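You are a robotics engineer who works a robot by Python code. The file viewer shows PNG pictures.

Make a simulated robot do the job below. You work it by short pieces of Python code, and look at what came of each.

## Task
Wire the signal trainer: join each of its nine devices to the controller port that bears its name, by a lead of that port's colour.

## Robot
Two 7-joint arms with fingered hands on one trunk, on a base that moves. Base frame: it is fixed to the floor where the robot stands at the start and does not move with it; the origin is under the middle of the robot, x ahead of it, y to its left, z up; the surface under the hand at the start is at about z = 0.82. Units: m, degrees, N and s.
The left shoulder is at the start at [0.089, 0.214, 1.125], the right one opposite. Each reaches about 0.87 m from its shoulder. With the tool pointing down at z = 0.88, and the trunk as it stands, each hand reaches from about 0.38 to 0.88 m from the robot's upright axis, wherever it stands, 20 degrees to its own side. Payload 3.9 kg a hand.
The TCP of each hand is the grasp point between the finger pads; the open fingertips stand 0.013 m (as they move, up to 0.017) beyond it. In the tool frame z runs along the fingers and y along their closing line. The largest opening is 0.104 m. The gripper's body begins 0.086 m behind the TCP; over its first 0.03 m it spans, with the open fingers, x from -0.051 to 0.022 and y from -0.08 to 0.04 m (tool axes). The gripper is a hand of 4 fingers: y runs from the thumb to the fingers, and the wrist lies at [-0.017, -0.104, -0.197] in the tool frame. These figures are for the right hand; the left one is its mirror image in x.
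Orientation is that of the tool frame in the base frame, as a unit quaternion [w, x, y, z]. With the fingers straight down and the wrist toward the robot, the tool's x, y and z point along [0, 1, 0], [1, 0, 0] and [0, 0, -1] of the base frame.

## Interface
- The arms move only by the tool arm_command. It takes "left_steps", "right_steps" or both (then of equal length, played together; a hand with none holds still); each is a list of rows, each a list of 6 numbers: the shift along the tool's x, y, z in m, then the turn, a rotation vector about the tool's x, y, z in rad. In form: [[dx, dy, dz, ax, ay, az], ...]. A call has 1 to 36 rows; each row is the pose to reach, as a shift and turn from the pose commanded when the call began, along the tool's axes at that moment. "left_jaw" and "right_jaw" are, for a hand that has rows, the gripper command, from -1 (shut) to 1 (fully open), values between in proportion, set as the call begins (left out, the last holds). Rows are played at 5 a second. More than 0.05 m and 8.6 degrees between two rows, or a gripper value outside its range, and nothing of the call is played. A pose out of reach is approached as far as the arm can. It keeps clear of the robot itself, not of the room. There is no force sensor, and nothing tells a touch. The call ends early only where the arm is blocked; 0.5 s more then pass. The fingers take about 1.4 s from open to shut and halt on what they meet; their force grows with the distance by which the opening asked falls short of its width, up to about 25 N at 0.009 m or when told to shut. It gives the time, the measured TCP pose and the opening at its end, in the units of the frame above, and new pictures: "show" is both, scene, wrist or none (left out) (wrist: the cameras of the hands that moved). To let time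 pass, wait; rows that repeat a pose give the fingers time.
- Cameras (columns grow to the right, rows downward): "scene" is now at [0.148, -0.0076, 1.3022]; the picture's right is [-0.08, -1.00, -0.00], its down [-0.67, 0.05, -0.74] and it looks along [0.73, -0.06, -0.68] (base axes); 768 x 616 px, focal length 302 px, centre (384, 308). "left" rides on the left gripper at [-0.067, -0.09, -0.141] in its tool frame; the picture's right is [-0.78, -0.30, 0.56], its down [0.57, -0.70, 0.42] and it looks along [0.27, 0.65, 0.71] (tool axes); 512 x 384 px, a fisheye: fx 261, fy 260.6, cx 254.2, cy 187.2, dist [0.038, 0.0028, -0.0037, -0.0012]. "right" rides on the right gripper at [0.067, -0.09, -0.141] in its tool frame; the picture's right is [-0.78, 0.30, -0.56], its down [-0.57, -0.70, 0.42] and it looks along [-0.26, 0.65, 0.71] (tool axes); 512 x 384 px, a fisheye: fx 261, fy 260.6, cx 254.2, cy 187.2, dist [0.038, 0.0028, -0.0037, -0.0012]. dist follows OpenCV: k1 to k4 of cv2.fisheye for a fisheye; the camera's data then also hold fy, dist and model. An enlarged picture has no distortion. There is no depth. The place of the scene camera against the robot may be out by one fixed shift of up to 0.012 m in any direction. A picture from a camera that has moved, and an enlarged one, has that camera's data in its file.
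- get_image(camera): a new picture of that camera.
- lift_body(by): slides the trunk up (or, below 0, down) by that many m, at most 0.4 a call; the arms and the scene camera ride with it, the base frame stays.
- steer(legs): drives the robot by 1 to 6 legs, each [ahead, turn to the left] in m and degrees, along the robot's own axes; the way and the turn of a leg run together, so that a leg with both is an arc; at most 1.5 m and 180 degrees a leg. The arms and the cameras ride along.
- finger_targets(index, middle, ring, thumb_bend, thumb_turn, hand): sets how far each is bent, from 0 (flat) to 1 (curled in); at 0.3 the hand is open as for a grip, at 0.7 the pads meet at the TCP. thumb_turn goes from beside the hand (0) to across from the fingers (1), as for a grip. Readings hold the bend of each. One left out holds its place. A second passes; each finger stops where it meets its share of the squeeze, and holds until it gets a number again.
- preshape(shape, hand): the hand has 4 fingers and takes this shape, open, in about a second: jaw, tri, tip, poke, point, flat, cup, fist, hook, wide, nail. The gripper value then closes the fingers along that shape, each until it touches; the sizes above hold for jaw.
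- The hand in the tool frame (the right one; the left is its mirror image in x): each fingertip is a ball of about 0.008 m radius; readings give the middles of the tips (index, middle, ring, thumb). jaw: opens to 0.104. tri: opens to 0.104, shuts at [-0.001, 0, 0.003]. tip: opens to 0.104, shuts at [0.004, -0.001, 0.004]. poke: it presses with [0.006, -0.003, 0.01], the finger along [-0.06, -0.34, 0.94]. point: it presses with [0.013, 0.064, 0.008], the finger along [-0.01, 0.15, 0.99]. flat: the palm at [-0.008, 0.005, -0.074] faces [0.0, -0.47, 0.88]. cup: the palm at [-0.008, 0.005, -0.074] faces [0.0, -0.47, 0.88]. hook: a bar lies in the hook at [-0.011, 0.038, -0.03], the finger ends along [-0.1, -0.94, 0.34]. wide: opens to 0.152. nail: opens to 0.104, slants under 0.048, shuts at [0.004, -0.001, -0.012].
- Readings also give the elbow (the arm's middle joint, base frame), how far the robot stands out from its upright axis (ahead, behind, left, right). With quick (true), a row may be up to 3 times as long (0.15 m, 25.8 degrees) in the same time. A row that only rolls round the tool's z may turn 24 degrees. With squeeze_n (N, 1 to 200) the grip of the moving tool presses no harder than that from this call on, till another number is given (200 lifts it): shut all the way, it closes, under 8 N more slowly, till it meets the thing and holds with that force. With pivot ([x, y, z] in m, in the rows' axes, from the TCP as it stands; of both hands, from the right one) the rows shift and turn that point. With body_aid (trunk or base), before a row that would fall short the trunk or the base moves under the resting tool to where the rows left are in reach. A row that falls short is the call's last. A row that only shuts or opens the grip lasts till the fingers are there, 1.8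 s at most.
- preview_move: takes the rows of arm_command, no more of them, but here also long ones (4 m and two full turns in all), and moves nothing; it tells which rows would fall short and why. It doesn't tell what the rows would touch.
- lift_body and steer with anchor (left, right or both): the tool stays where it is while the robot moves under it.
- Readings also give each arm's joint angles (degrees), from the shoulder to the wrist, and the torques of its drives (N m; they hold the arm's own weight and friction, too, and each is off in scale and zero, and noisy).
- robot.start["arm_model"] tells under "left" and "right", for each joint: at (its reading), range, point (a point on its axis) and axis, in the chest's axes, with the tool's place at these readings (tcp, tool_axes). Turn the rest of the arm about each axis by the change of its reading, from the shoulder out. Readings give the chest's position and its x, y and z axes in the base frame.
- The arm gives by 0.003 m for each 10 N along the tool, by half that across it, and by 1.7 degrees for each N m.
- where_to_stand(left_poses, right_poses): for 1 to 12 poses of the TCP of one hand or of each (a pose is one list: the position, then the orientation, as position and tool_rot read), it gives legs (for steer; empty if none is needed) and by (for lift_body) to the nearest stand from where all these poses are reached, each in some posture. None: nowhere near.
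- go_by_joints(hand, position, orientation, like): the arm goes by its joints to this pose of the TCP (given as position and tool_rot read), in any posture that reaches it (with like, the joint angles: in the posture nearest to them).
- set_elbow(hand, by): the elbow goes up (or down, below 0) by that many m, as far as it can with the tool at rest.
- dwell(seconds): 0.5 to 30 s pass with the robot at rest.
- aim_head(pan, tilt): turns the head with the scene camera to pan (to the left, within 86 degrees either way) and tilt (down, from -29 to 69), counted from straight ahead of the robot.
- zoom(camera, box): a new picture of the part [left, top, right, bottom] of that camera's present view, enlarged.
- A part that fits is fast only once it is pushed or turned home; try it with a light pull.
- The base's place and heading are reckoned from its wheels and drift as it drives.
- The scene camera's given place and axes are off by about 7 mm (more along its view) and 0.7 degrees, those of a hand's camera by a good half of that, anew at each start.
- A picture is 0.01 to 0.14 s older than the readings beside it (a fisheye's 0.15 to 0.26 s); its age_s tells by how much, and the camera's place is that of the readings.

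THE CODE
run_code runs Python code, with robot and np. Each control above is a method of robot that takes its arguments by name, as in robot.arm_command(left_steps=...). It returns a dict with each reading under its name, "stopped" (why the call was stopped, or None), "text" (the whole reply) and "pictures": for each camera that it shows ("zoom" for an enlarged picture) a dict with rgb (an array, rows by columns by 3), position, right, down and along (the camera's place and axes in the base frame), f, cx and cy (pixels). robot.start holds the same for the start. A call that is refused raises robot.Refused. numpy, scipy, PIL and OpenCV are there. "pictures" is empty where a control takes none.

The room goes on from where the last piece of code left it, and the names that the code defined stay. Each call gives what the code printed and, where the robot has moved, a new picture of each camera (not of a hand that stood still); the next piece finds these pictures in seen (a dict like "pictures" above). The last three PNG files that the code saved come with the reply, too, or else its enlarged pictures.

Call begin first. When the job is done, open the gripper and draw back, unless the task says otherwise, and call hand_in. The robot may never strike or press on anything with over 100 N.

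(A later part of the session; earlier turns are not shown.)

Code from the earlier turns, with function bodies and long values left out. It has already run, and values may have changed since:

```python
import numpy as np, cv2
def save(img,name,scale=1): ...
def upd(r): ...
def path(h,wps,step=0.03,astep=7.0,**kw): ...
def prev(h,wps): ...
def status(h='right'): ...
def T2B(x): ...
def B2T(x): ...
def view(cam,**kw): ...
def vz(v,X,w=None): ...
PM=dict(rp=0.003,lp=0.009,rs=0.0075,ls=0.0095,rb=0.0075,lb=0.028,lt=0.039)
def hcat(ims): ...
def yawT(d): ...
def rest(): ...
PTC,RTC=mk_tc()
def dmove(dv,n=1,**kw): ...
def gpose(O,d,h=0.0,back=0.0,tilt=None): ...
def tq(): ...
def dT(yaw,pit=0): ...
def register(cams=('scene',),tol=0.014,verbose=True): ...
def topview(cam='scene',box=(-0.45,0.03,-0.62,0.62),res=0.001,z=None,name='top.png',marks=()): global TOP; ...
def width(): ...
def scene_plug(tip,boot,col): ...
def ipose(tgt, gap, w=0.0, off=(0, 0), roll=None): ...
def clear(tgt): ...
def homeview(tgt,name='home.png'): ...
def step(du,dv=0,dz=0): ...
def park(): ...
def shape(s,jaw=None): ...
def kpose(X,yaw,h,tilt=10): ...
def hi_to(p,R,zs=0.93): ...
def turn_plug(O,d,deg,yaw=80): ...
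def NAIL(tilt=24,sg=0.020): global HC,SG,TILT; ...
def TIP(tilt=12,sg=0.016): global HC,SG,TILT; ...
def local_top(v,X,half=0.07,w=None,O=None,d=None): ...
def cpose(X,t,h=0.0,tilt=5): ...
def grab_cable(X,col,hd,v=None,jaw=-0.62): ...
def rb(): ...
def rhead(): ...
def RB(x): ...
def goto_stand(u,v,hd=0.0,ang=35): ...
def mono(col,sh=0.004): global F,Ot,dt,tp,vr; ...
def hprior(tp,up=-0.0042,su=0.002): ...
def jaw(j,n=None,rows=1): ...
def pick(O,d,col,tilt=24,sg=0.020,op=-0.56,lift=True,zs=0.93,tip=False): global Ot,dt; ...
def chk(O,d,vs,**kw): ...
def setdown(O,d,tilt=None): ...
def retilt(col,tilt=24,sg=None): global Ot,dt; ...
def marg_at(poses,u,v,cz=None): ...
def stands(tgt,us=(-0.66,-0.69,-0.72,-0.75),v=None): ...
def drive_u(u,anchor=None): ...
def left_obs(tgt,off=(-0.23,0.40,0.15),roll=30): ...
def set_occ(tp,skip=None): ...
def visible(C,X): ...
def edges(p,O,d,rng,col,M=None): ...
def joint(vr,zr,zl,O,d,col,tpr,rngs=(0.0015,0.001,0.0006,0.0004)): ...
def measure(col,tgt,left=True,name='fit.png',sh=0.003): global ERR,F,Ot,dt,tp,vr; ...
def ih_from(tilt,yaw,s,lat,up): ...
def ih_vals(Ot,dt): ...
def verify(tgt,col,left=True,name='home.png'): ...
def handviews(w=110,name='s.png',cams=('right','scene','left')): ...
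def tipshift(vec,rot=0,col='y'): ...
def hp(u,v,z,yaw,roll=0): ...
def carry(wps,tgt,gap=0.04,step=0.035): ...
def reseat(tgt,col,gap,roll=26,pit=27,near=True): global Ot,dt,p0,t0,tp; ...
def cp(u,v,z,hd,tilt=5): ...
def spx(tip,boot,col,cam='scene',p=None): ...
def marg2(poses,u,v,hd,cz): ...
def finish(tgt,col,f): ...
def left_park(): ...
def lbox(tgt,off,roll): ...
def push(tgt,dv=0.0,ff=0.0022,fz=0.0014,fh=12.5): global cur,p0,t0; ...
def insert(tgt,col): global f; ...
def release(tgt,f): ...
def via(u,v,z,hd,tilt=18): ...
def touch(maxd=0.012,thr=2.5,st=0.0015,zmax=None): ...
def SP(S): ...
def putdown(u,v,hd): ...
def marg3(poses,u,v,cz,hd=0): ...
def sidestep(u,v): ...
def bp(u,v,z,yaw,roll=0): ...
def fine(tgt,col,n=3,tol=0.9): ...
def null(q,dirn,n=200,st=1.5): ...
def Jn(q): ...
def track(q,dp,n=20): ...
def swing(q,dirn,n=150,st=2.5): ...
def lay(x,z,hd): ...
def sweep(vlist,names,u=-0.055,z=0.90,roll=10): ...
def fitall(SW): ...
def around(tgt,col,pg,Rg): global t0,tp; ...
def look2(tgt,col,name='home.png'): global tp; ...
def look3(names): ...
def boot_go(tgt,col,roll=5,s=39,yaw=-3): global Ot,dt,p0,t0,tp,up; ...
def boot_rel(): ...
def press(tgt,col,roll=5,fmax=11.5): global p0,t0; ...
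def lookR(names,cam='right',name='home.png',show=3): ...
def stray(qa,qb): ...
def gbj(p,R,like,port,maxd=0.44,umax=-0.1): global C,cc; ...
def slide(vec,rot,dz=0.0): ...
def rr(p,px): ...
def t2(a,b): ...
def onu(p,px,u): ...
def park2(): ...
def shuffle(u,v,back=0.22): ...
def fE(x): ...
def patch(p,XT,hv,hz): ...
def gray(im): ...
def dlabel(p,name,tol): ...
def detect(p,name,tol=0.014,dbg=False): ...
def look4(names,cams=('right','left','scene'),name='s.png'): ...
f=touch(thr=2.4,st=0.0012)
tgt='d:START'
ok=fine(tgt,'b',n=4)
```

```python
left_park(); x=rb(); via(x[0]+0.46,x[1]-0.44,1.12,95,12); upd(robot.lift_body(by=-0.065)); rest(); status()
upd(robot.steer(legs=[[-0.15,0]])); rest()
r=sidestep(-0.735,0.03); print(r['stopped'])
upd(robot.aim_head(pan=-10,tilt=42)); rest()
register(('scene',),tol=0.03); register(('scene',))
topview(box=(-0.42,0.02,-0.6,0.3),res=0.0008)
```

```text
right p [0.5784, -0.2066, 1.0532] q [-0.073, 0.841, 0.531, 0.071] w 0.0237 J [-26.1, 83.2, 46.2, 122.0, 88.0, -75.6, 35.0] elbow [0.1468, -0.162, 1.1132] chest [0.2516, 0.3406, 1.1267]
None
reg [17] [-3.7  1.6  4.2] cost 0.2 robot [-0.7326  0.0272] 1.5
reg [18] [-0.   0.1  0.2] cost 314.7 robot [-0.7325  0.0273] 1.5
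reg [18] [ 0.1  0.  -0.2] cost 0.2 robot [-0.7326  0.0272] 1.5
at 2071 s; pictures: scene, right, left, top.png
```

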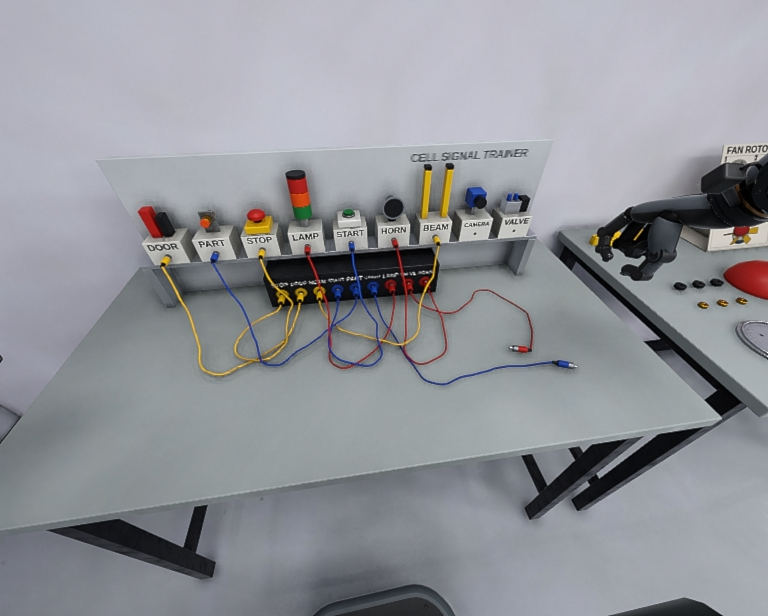

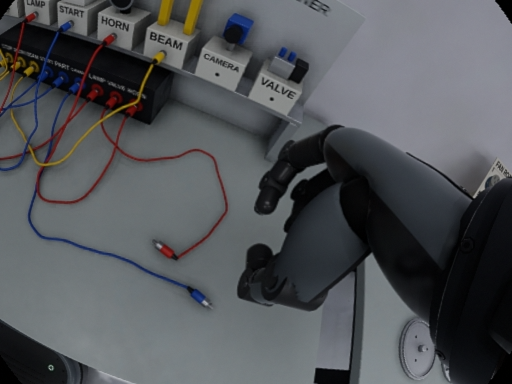

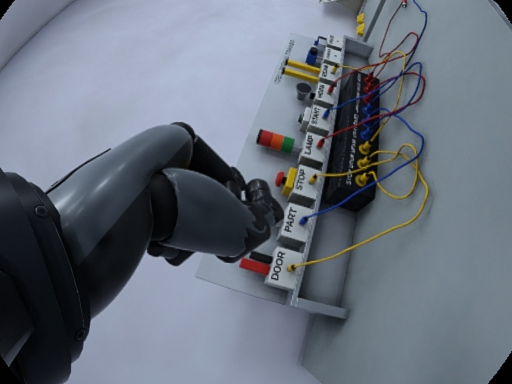

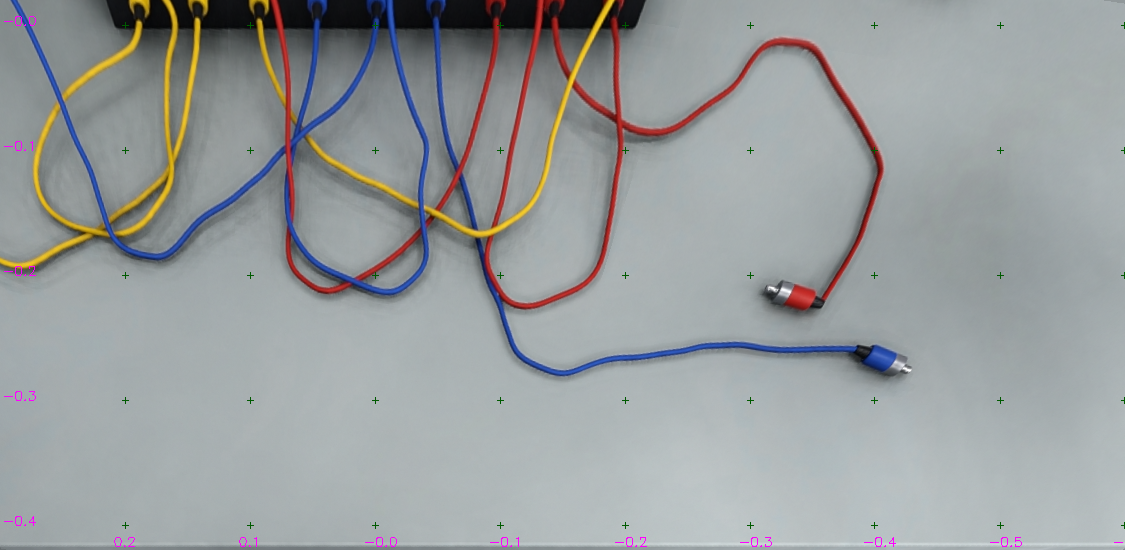

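```python
out=scene_plug((764,291),(824,303),'r'); O,d=out[0],out[1]
ob=scene_plug((912,370),(856,349),'b'); PB=(B2T(ob[0]),yawT(ob[1])[0])
bu,bv=rb()[:2]
NAIL(24,0.0205); print('B3b',marg3([gpose(ob[0],ob[1],h) for h in (0.08,0)],bu,bv,1.125))
print(prev('right',[gpose(O,d,0.12),gpose(O,d,0.0)])[:100])
path('right',[gpose(O,d,0.12)],step=0.035,astep=8); status()
res=pick(O,d,'r',tilt=25,sg=0.0205); print(res,width()); status()
```

```text
scene plug [-0.2141 -0.3192  0.8259] (73.3, 0.3) 75 84 92
scene plug [-0.2746 -0.4169  0.8259] (-111.3, -1.5) 71 83 90
B3b (np.float64(10.475214099097855), array([  75.8178,   71.0834,  -95.2053,   82.1553,  117.015 ,  -98.8619, -114.9061]))
every row is in reach
right fingertips at the last pose, as now bent (base frame): [[0.562, -0.517, 
right p [0.5455, -0.505, 0.9364] q [-0.12, 0.91, 0.359, 0.17] w 0.0237 J [-27.5, 86.9, 20.6, 129.7, 62.5, -54.9, 79.5] elbow [0.0638, -0.5239, 1.1197] chest [0.1458, -0.0158, 1.1244]
hover e [-1.1 -0.1  0.2  0.2  0.3 -0.7] 3 plug [-0.2142 -0.3196  0.8257] (73.1, 0.3) 69 73 87 moved [-0.2 -0.3 -0.3]
touch [-0.2184 -0.3391  0.8298] [ 4.7 -0.4 -3.2] above axis 3.9
shut 25.4
inhand tilt 28.1 yaw -2.7 s 18.9 lat -2.8 up -4.2 36 58 [57] w 23.3 BAD
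False 23.3
right p [0.5449, -0.5045, 0.8322] q [-0.123, 0.91, 0.355, 0.178] w 0.0058 J [-19.4, 80.6, -3.7, 124.4, 44.3, -45.1, 84.4] elbow [0.071, -0.5195, 1.0787] chest [0.1446, -0.0157, 1.1275]
at 2081 s; pictures: scene, right, pick.png
```

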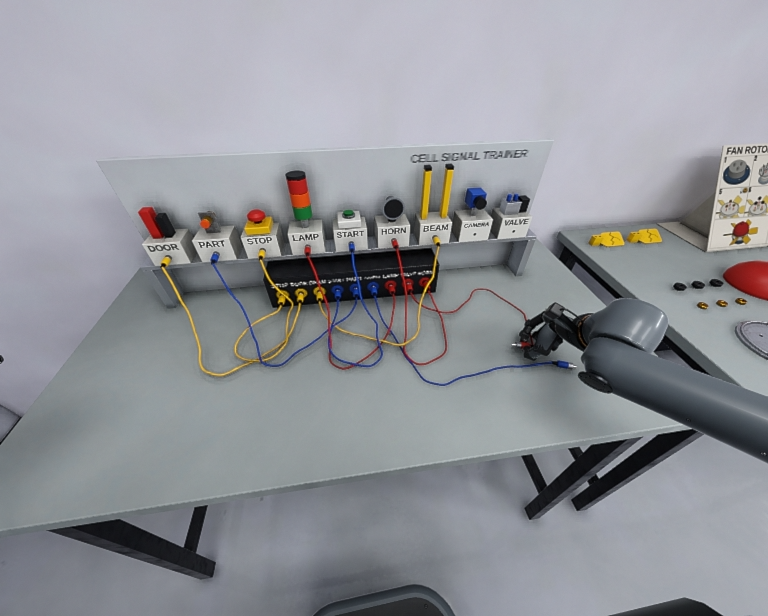

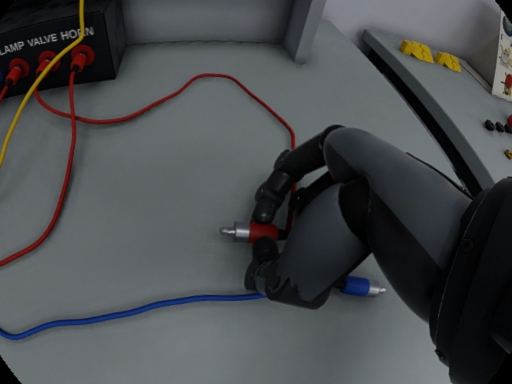

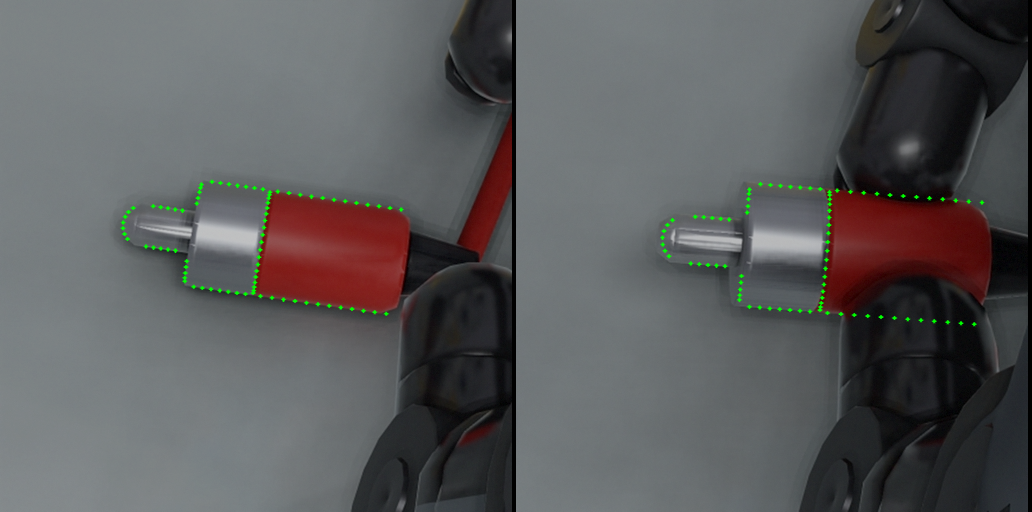

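```python
dmove([0,0,0.04],3); rest(); ok,b=mono('r'); save(b,'pick.png'); print(ok)
tgt='d:VALVE'; ROLL=29; MINP=23
wp=[hp(-0.15,-0.33,0.95,73),hp(-0.10,-0.36,1.00,55,6),hp(-0.08,-0.39,1.00,25,20)]
print(prev('right',wp)[:100])
path('right',wp,step=0.025,astep=7); rest(); status(); print(width())
```

```text
inhand tilt 20.7 yaw -5.7 s 19.2 lat -2.2 up -5.6 58 65 [63] w 23.3 
True
every row is in reach
right fingertips at the last pose, as now bent (base frame): [[0.649, -0.609, 
right p [0.6465, -0.5955, 0.9918] q [-0.191, 0.966, -0.122, 0.128] w 0.0058 J [45.7, 71.0, -27.3, 90.2, 63.8, -101.1, 113.1] elbow [0.2592, -0.5296, 1.0978] chest [0.1458, -0.0157, 1.1295]
24.2
at 2086 s; pictures: scene, right, pick.png
```

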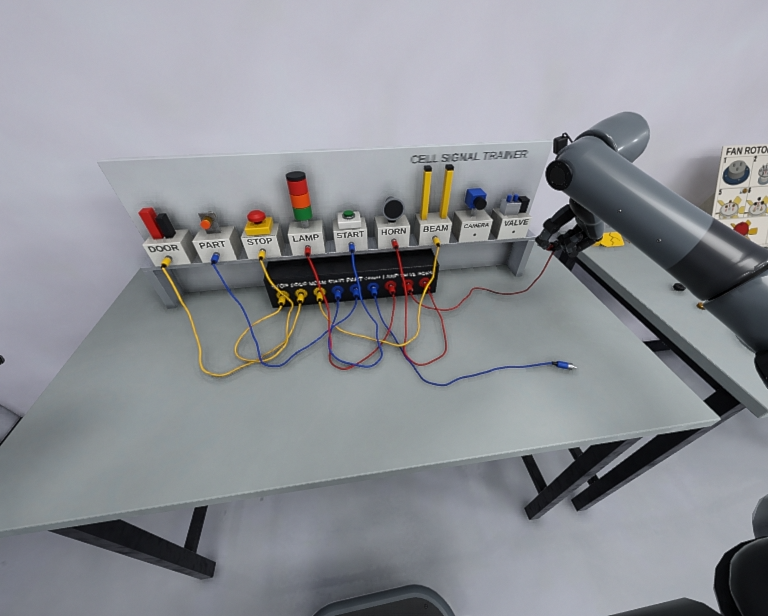

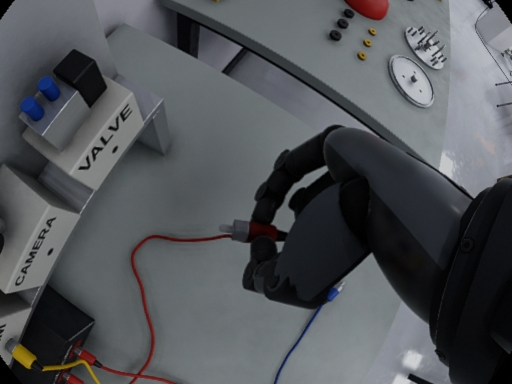

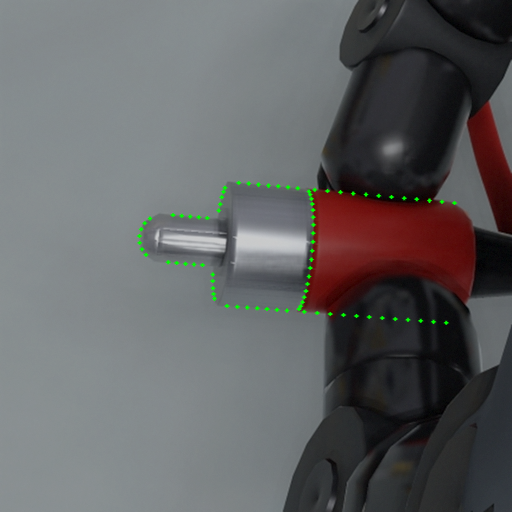

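```python
upd(robot.lift_body(by=0.06,anchor='right')); rest()
wp=[ipose(tgt,0.07,off=(0,0.015)),ipose(tgt,0.04)]; print(prev('right',wp+[ipose(tgt,-0.02,1)])[:60])
path('right',wp,step=0.02,astep=6); status()
lbox(tgt,(-0.23,0.40,0.15),35)
print(left_obs(tgt,off=(-0.23,0.40,0.15),roll=35)); rest()
measure('r',tgt); clear(tgt)
```

```text
every row is in reach
right fingertips at the last pose, as 
right p [0.7096, -0.6107, 0.9583] q [-0.233, 0.893, -0.341, 0.18] w 0.0058 J [52.0, 55.8, -34.0, 66.7, 58.8, -94.7, 132.2] elbow [0.3245, -0.4903, 1.1218] chest [0.1457, -0.0145, 1.1845]
left box [-0.15  -0.132  1.049] [0.002 0.015 1.219] tcp [-0.041 -0.086  1.078]
True
tilt 18.7 yaw 0.1 s 20.1 lat -2.8 up -5.2 | R (61, 66) L (49, 54) lm 1 8 e [-0.9  0.3 -0.9] k -0.3% | tip [-38.58  -2.14   2.18] dir (-7.0, 1.1)
cam at home [ 0.0439 -0.4129  1.1351] ik (array([ 70.0026,  51.9474, -61.5503,  43.6312,  75.4136, -78.9789, 121.8742]), np.float64(1.30580785578002e-05))
at 2095 s; pictures: scene, right, left, fit.png
```

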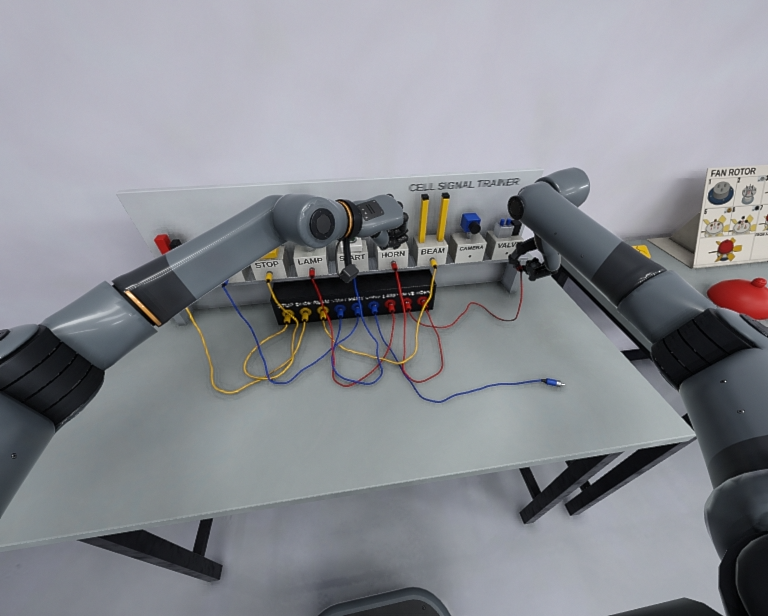

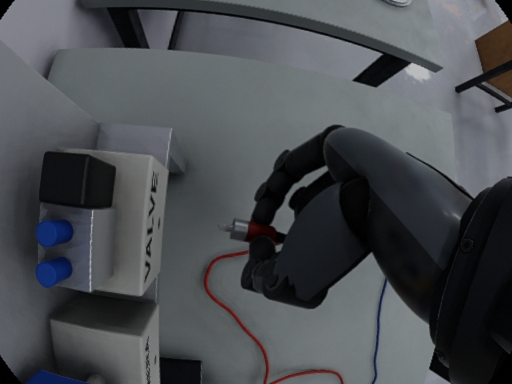

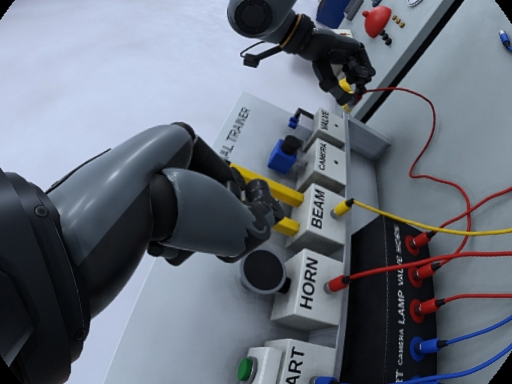

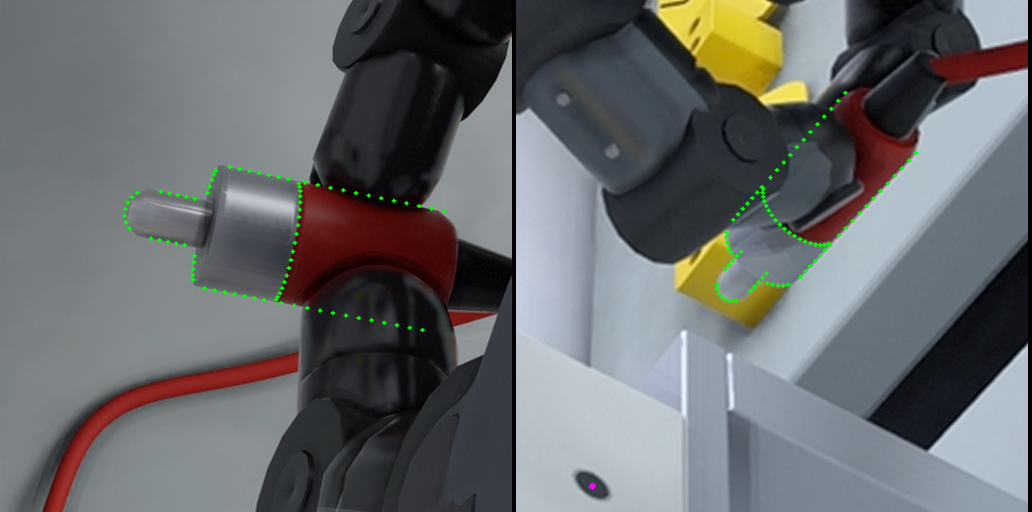

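```python
MINP=21
ok=fine(tgt,'r',n=5); print(ok)
if ok: insert(tgt,'r')
```

```text
tilt 18.7 yaw 0.2 s 20.1 lat -2.8 up -5.2 | R (64, 67) L (47, 52) lm 0 8 e [ 0.5 -0.3 -0.1] k -0.1% | tip [-3.99  0.24 -0.77] dir (-1.5, 2.0)
True
0.5:-1.4(3|0.9,1.7) -1.5:0.3(6|1.3,0.4) -3.5:0.5(6|0.3,0.1) -5.5:1.7(6|1.0,-0.0) -7.5:2.3(8|2.1,1.3) -9.5:4.9(10|1.8,1.6) -11.5:6.4(11|1.4,0.8) -13.5:5.6(14|0.6,1.2) -15.5:5.7(16|1.8,-0.3) -17.0:8.3(16|1.7,0.2) -18.3:12.0(16|1.7,0.1) -19.6:10.2(18|0.6,0.4) -20.9:10.6(21|0.7,1.0) -22.0:12.4(21|0.6,0.9) -23.2:11.4(23|0.2,1.3)
F [11.4 -2.6  3.2] fb [-1.8  0.1]
at 2107 s; pictures: scene, right, fit.png, home.png
```

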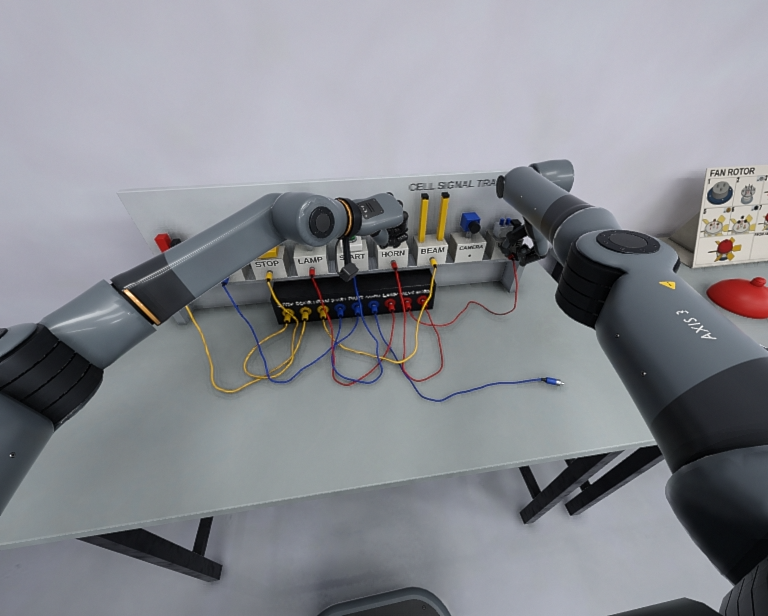

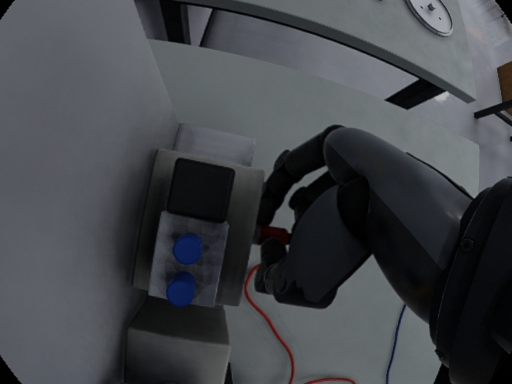

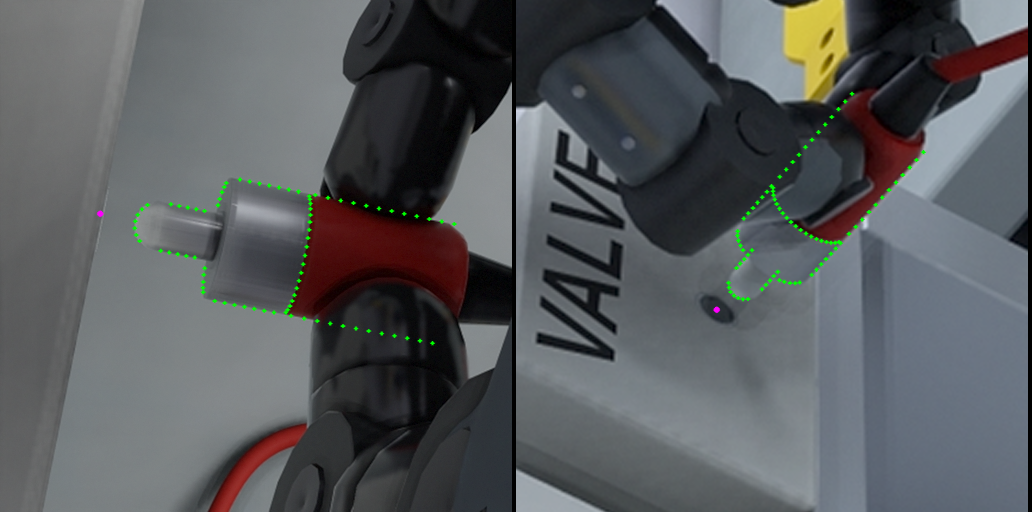

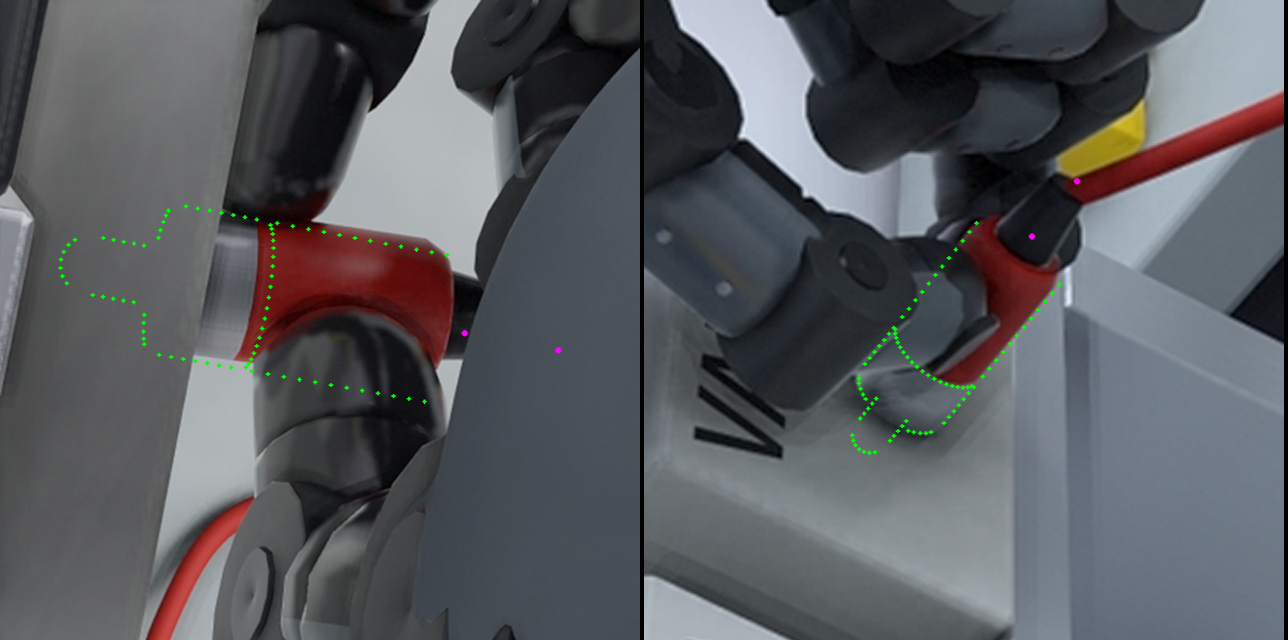

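```python
release(tgt,f); verify(tgt,'r'); _=look4(['d:VALVE','d:BEAM','d:HORN'],cams=('left','right','scene'))
```

```text
eased [ 6.9 -3.3 -1.9]
VERIFY d:VALVE [-0.18  0.04  0.  ] (1.2, 1.7) 100 111
lm [8, 2, 14]
d:VALVE 3 [-0.16  0.02 -0.05] (1.2, 1.6) 170
d:BEAM 2 [-0.19 -0.84 -1.  ] (-3.4, -0.5) 124
d:HORN 2 [-0.26 -0.41 -0.47] (0.5, -1.0) 129
at 2114 s; pictures: scene, right, home.png, s.png
```

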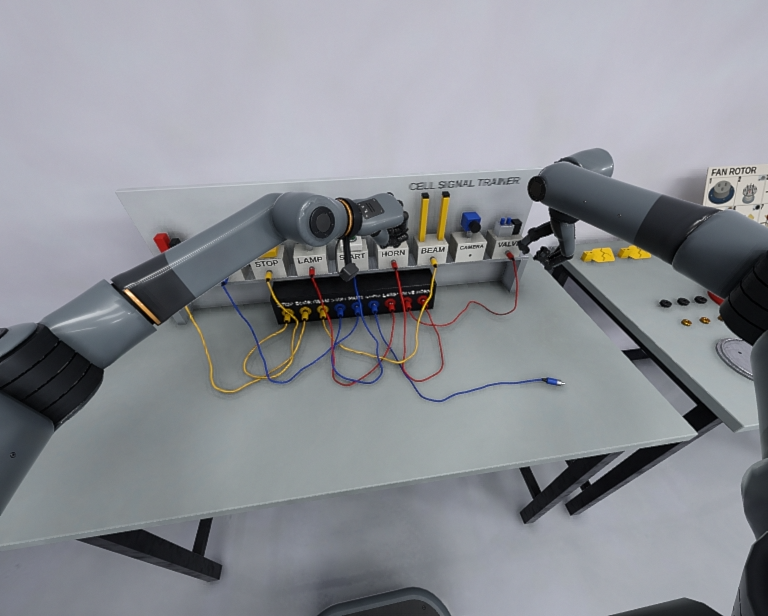

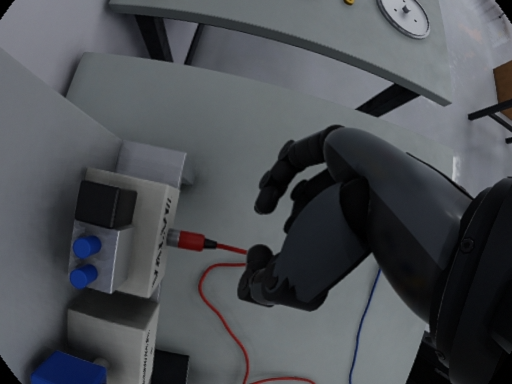

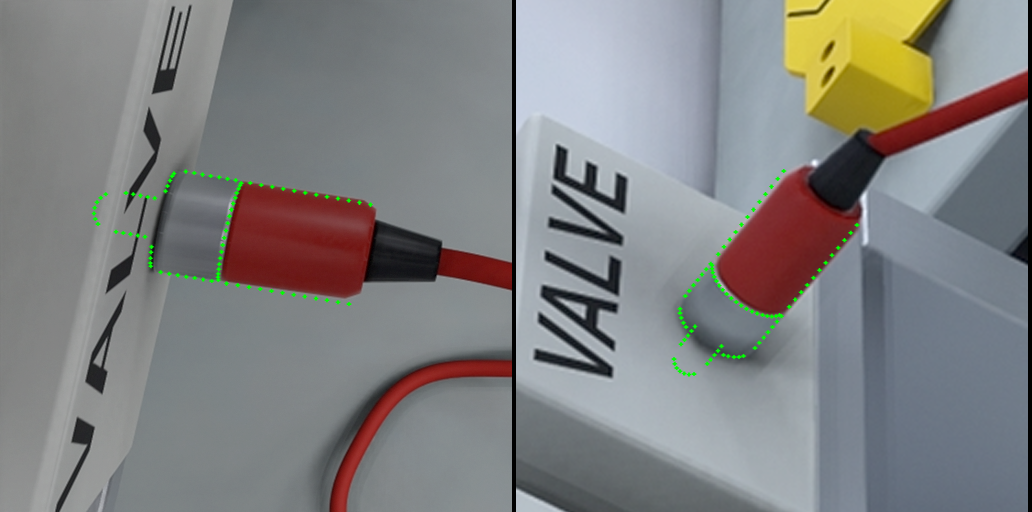

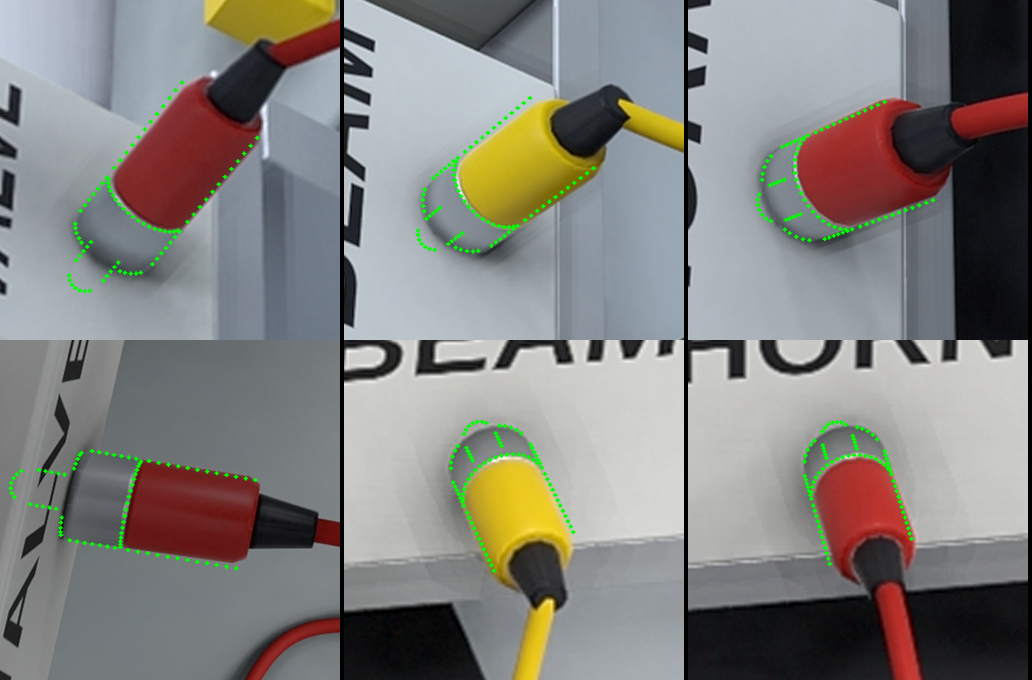

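```python
dmove([0,0,0.02]-dT(0)*0.04,2); left_park()
via(-0.17,-0.42,1.03,70,15); upd(robot.lift_body(by=-0.06,anchor='right')); rest()
via(-0.24,-0.42,1.0,140,15); via(-0.28,-0.42,0.98,200,18); status()
O,d=T2B(PB[0]),dT(PB[1]); NAIL(24,0.0205)
p,R=gpose(O,d,0.0)
for nm,x in [('wrist',[-0.017,-0.104,-0.197]),('cam',PTC)]: print(nm,B2T(p+R@np.array(x)).round(3))
print(prev('right',[gpose(O,d,0.11),gpose(O,d,0.05),gpose(O,d,0.0)])[:400])
```

```text
right p [0.4623, -0.5701, 0.9782] q [-0.152, 0.088, 0.984, -0.023] w 0.0239 J [67.4, 94.5, -66.9, 82.3, 136.2, -103.3, -80.2] elbow [0.1976, -0.5323, 1.2018] chest [0.1465, -0.0162, 1.1308]
wrist [-0.143 -0.372  0.999]
cam [-0.208 -0.45   0.98 ]
every row is in reach
right fingertips at the last pose, as now bent (base frame): [[0.468, -0.539, 0.829], [0.506, -0.535, 0.855], [0.523, -0.524, 0.855], [0.499, -0.565, 0.831]]
at 2129 s; pictures: scene, right, left
```

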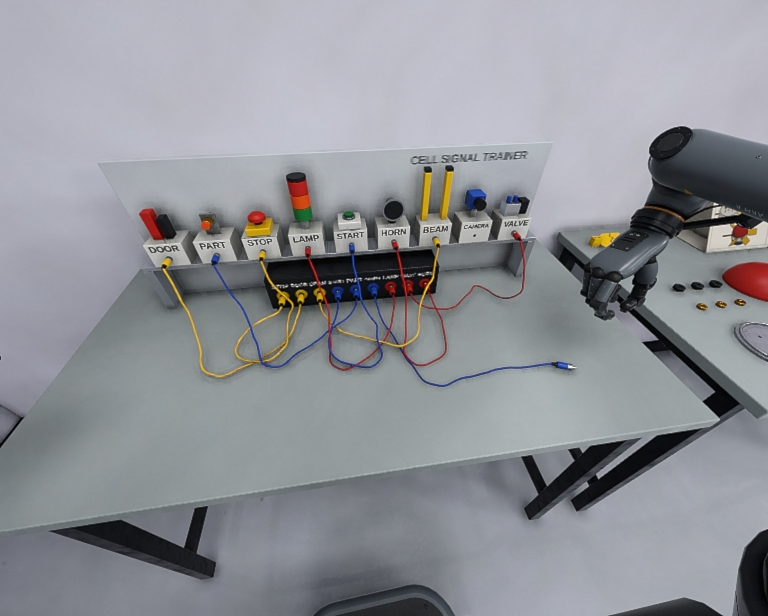

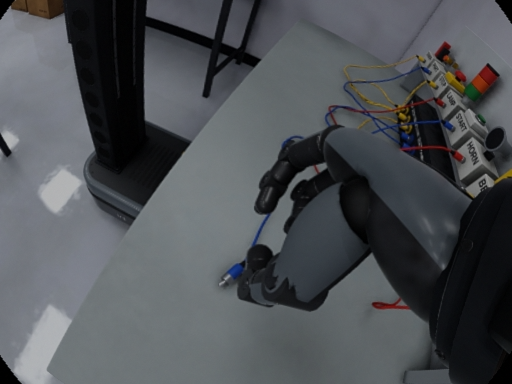

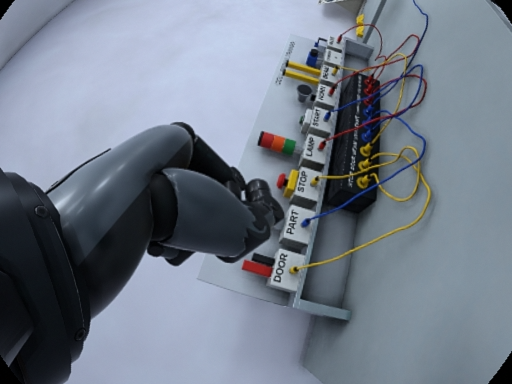

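```python
res=pick(O,d,'b',tilt=24,sg=0.0205); print(res,width()); status()
```

```text
hover e [0. 0. 0. 0. 0. 0.] 0 plug [-0.2747 -0.4165  0.8249] (-112.3, -0.4) 70 83 89 moved [ 0.1  0.4 -1. ]
touch [-0.2674 -0.3991  0.8286] [-1.5  0.  -3.8] above axis 2.7
shut 26.7
inhand tilt 29.6 yaw -7.6 s 19.6 lat -3.1 up -3.5 40 65 [67] w 24.7 
True 24.7
right p [0.4832, -0.5528, 0.8292] q [-0.176, -0.312, 0.927, -0.114] w 0.0064 J [62.7, 73.8, -76.4, 83.7, 110.3, -105.4, -111.4] elbow [0.2825, -0.5209, 1.134] chest [0.145, -0.0143, 1.1327]
at 2140 s; pictures: scene, right, pick.png
```

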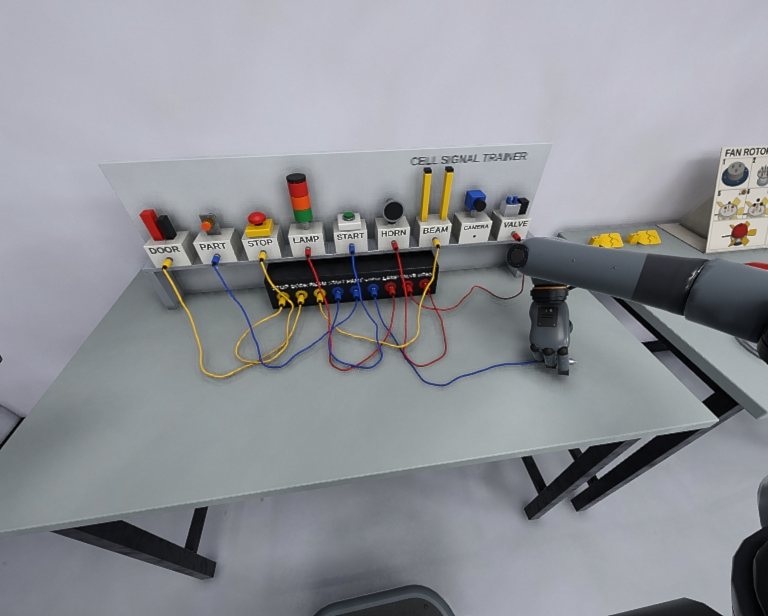

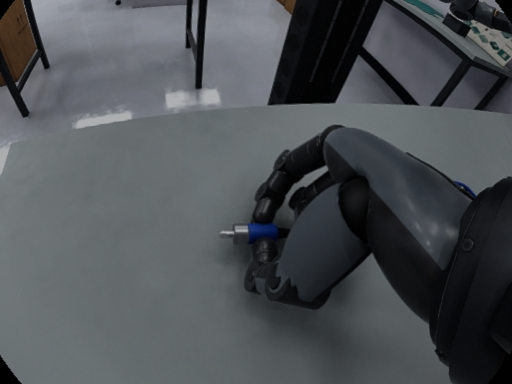

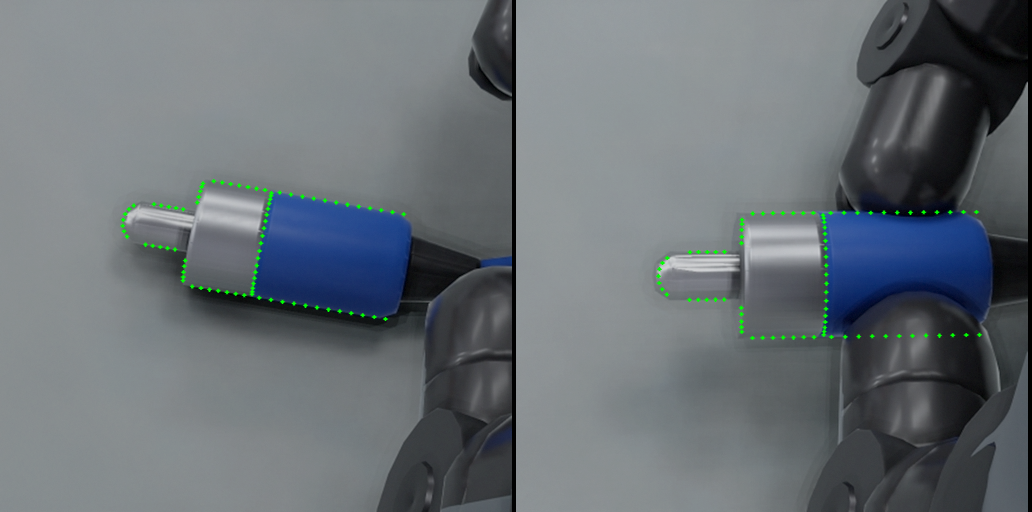

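```python
tgt='d:CAMERA'; ROLL=25; MINP=24
dmove([0,0,0.03],2); rest(); ok,b=mono('b'); print(ok)
wp=[hp(-0.29,-0.33,0.94,228),hp(-0.26,-0.28,1.03,185),hp(-0.21,-0.26,1.05,135)]
print(prev('right',wp)[:200])
path('right',wp,step=0.025,astep=6); rest(); status(); print(width())
```

```text
inhand tilt 23.1 yaw -10.1 s 20.0 lat -2.7 up -4.3 58 73 [73] w 24.7 
True
every row is in reach
right fingertips at the last pose, as now bent (base frame): [[0.595, -0.445, 1.053], [0.592, -0.48, 1.088], [0.591, -0.5, 1.088], [0.573, -0.455, 1.053]]
right p [0.5859, -0.4487, 1.0404] q [-0.175, 0.662, 0.722, 0.099] w 0.0054 J [76.4, 104.3, -68.3, 110.5, 126.1, -56.9, 8.0] elbow [0.1569, -0.5289, 1.2306] chest [0.1469, -0.016, 1.1292]
24.3
at 2147 s; pictures: scene, right, 5658_zoom.png
```

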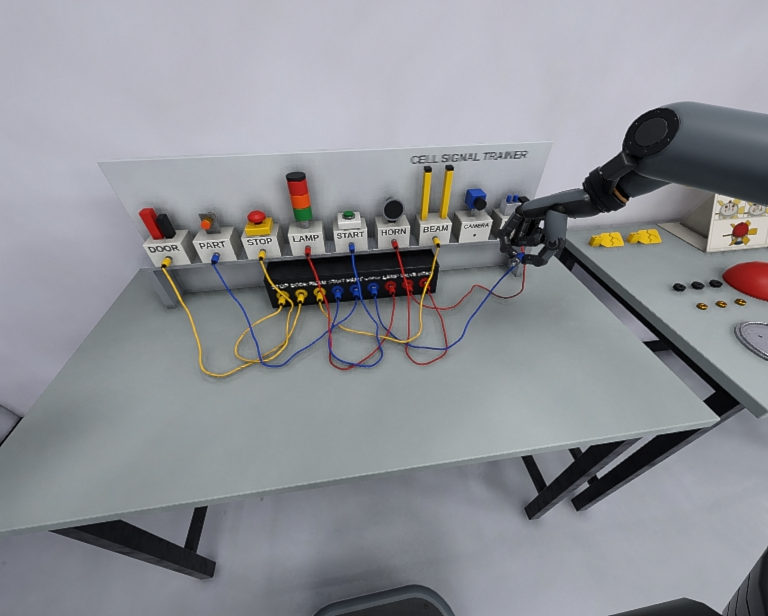

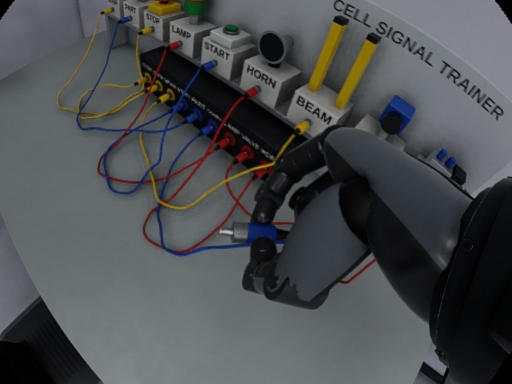

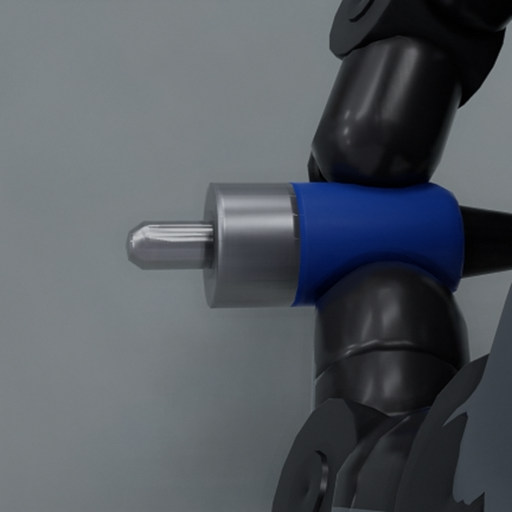

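```python
wp=[hp(-0.16,-0.26,1.04,95),hp(-0.11,-0.27,1.03,60,6),hp(-0.085,-0.29,1.01,25,18)]
print(prev('right',wp)[:200])
path('right',wp,step=0.025,astep=6); rest(); status(); print(width())
```

```text
every row is in reach
right fingertips at the last pose, as now bent (base frame): [[0.668, -0.511, 1.01], [0.639, -0.508, 1.05], [0.62, -0.5, 1.053], [0.667, -0.488, 1.017]]
right p [0.6685, -0.4985, 1.0001] q [-0.164, 0.961, -0.166, 0.149] w 0.0054 J [81.2, 81.6, -75.1, 104.0, 81.5, -89.3, 140.1] elbow [0.2689, -0.5208, 1.2042] chest [0.147, -0.016, 1.129]
24.3
at 2152 s; pictures: scene, right
```

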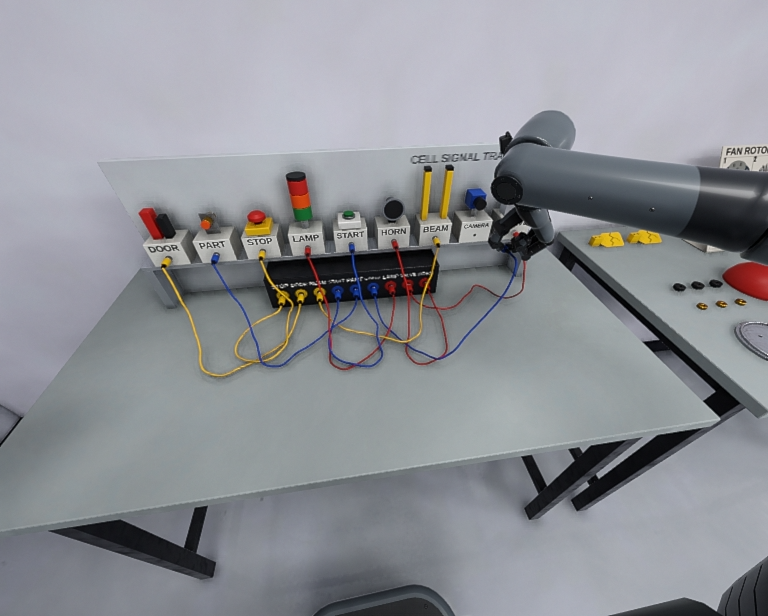

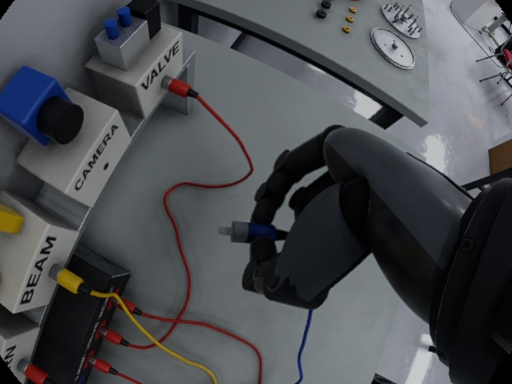

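```python
upd(robot.lift_body(by=0.06,anchor='right')); rest()
wp=[ipose(tgt,0.07,off=(0,0.015)),ipose(tgt,0.04)]; print(prev('right',wp+[ipose(tgt,-0.02,1)])[:60])
path('right',wp,step=0.02,astep=6); status()
print(left_obs(tgt,off=(-0.23,0.40,0.15),roll=35)); rest()
measure('b',tgt); clear(tgt)
p,R=ipose(tgt,-PM['lp']-0.006,1)
G=np.array([[0.024,y,z] for y in np.arange(-0.08,0.06,0.01) for z in np.arange(-0.129,-0.03,0.01)]); W=np.array([B2T(p+R@g) for g in G])
m=(abs(W[:,1]+0.3)<0.02)&(W[:,2]>1.015)&(W[:,2]<1.065); print('max u near lens',W[m,0].max().round(3))
```

```text
every row is in reach
right fingertips at the last pose, as 
right p [0.7343, -0.5159, 0.9559] q [-0.19, 0.888, -0.376, 0.183] w 0.0055 J [75.5, 63.0, -78.3, 79.1, 81.5, -83.6, 158.2] elbow [0.3445, -0.4891, 1.2112] chest [0.1461, -0.0166, 1.19]
True
tilt 18.9 yaw -8.4 s 20.2 lat -2.5 up -4.7 | R (56, 63) L (28, 40) lm 0 10 e [-1.3  0.4 -0.9] k -0.3% | tip [-40.19  -1.46   1.6 ] dir (-3.9, 4.0)
cam at home [ 0.052  -0.305   1.1337] ik (array([ 78.26  ,  49.5336, -78.462 ,  55.6845,  81.141 , -82.2565, 146.8785]), np.float64(5.558250383178349e-06))
max u near lens 0.045
at 2160 s; pictures: scene, right, left, fit.png
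```

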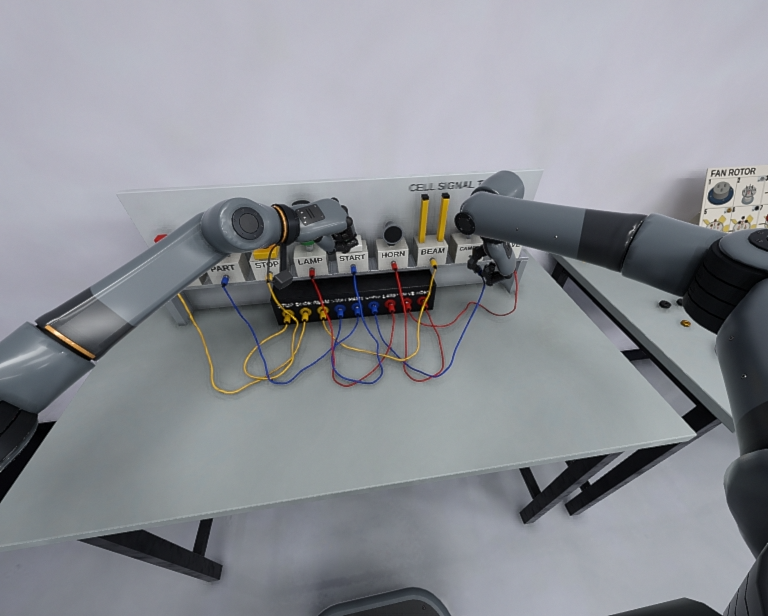

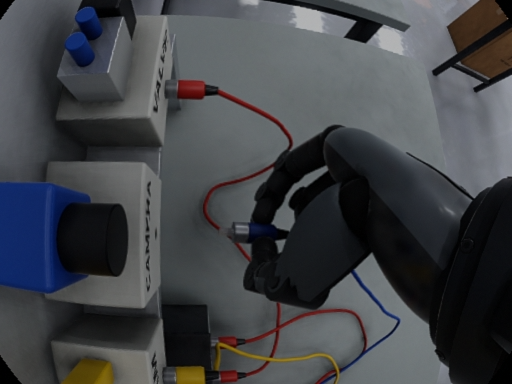

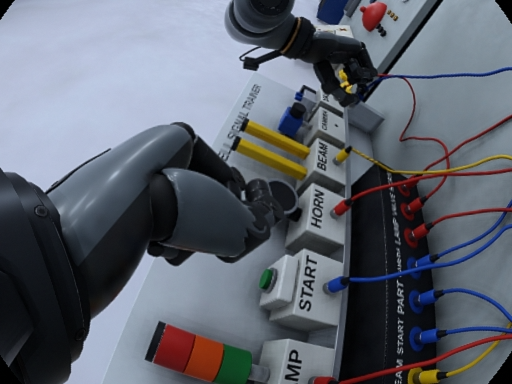

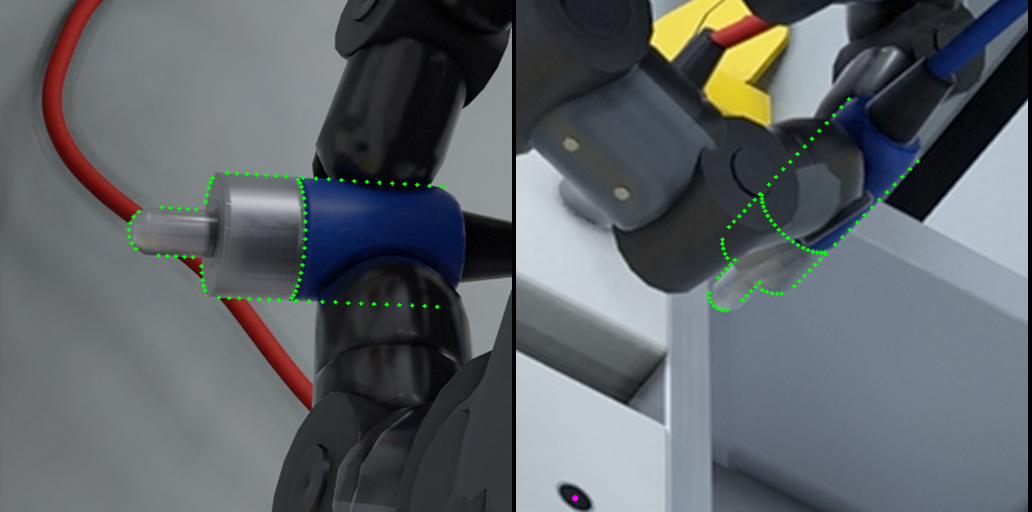

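```python
ok=fine(tgt,'b',n=4); print(ok)
vl=view('left'); vr=view('right'); X=T2B((0.025,-0.295,1.03))
zl=vz(vl,X,100); zr=vz(vr,X,170); ZLc,ZRc=zl,zr
save(hcat([zl['rgb'],zr['rgb']]),'s.png')
```

```text
tilt 18.4 yaw -6.8 s 20.3 lat -2.6 up -4.7 | R (52, 61) L (29, 36) lm 0 9 e [ 0.6 -0.8 -0.6] k -0.2% | tip [-4.48  1.61 -1.09] dir (-3.7, 4.4)
tilt 18.2 yaw -6.9 s 20.4 lat -2.5 up -4.6 | R (49, 51) L (36, 40) lm 0 10 e [ 0.5 -0.7 -1.2] k -0.3% | tip [-2.03 -0.46  0.16] dir (-2.1, 5.2)
True
at 2164 s; pictures: scene, right, fit.png, s.png
```

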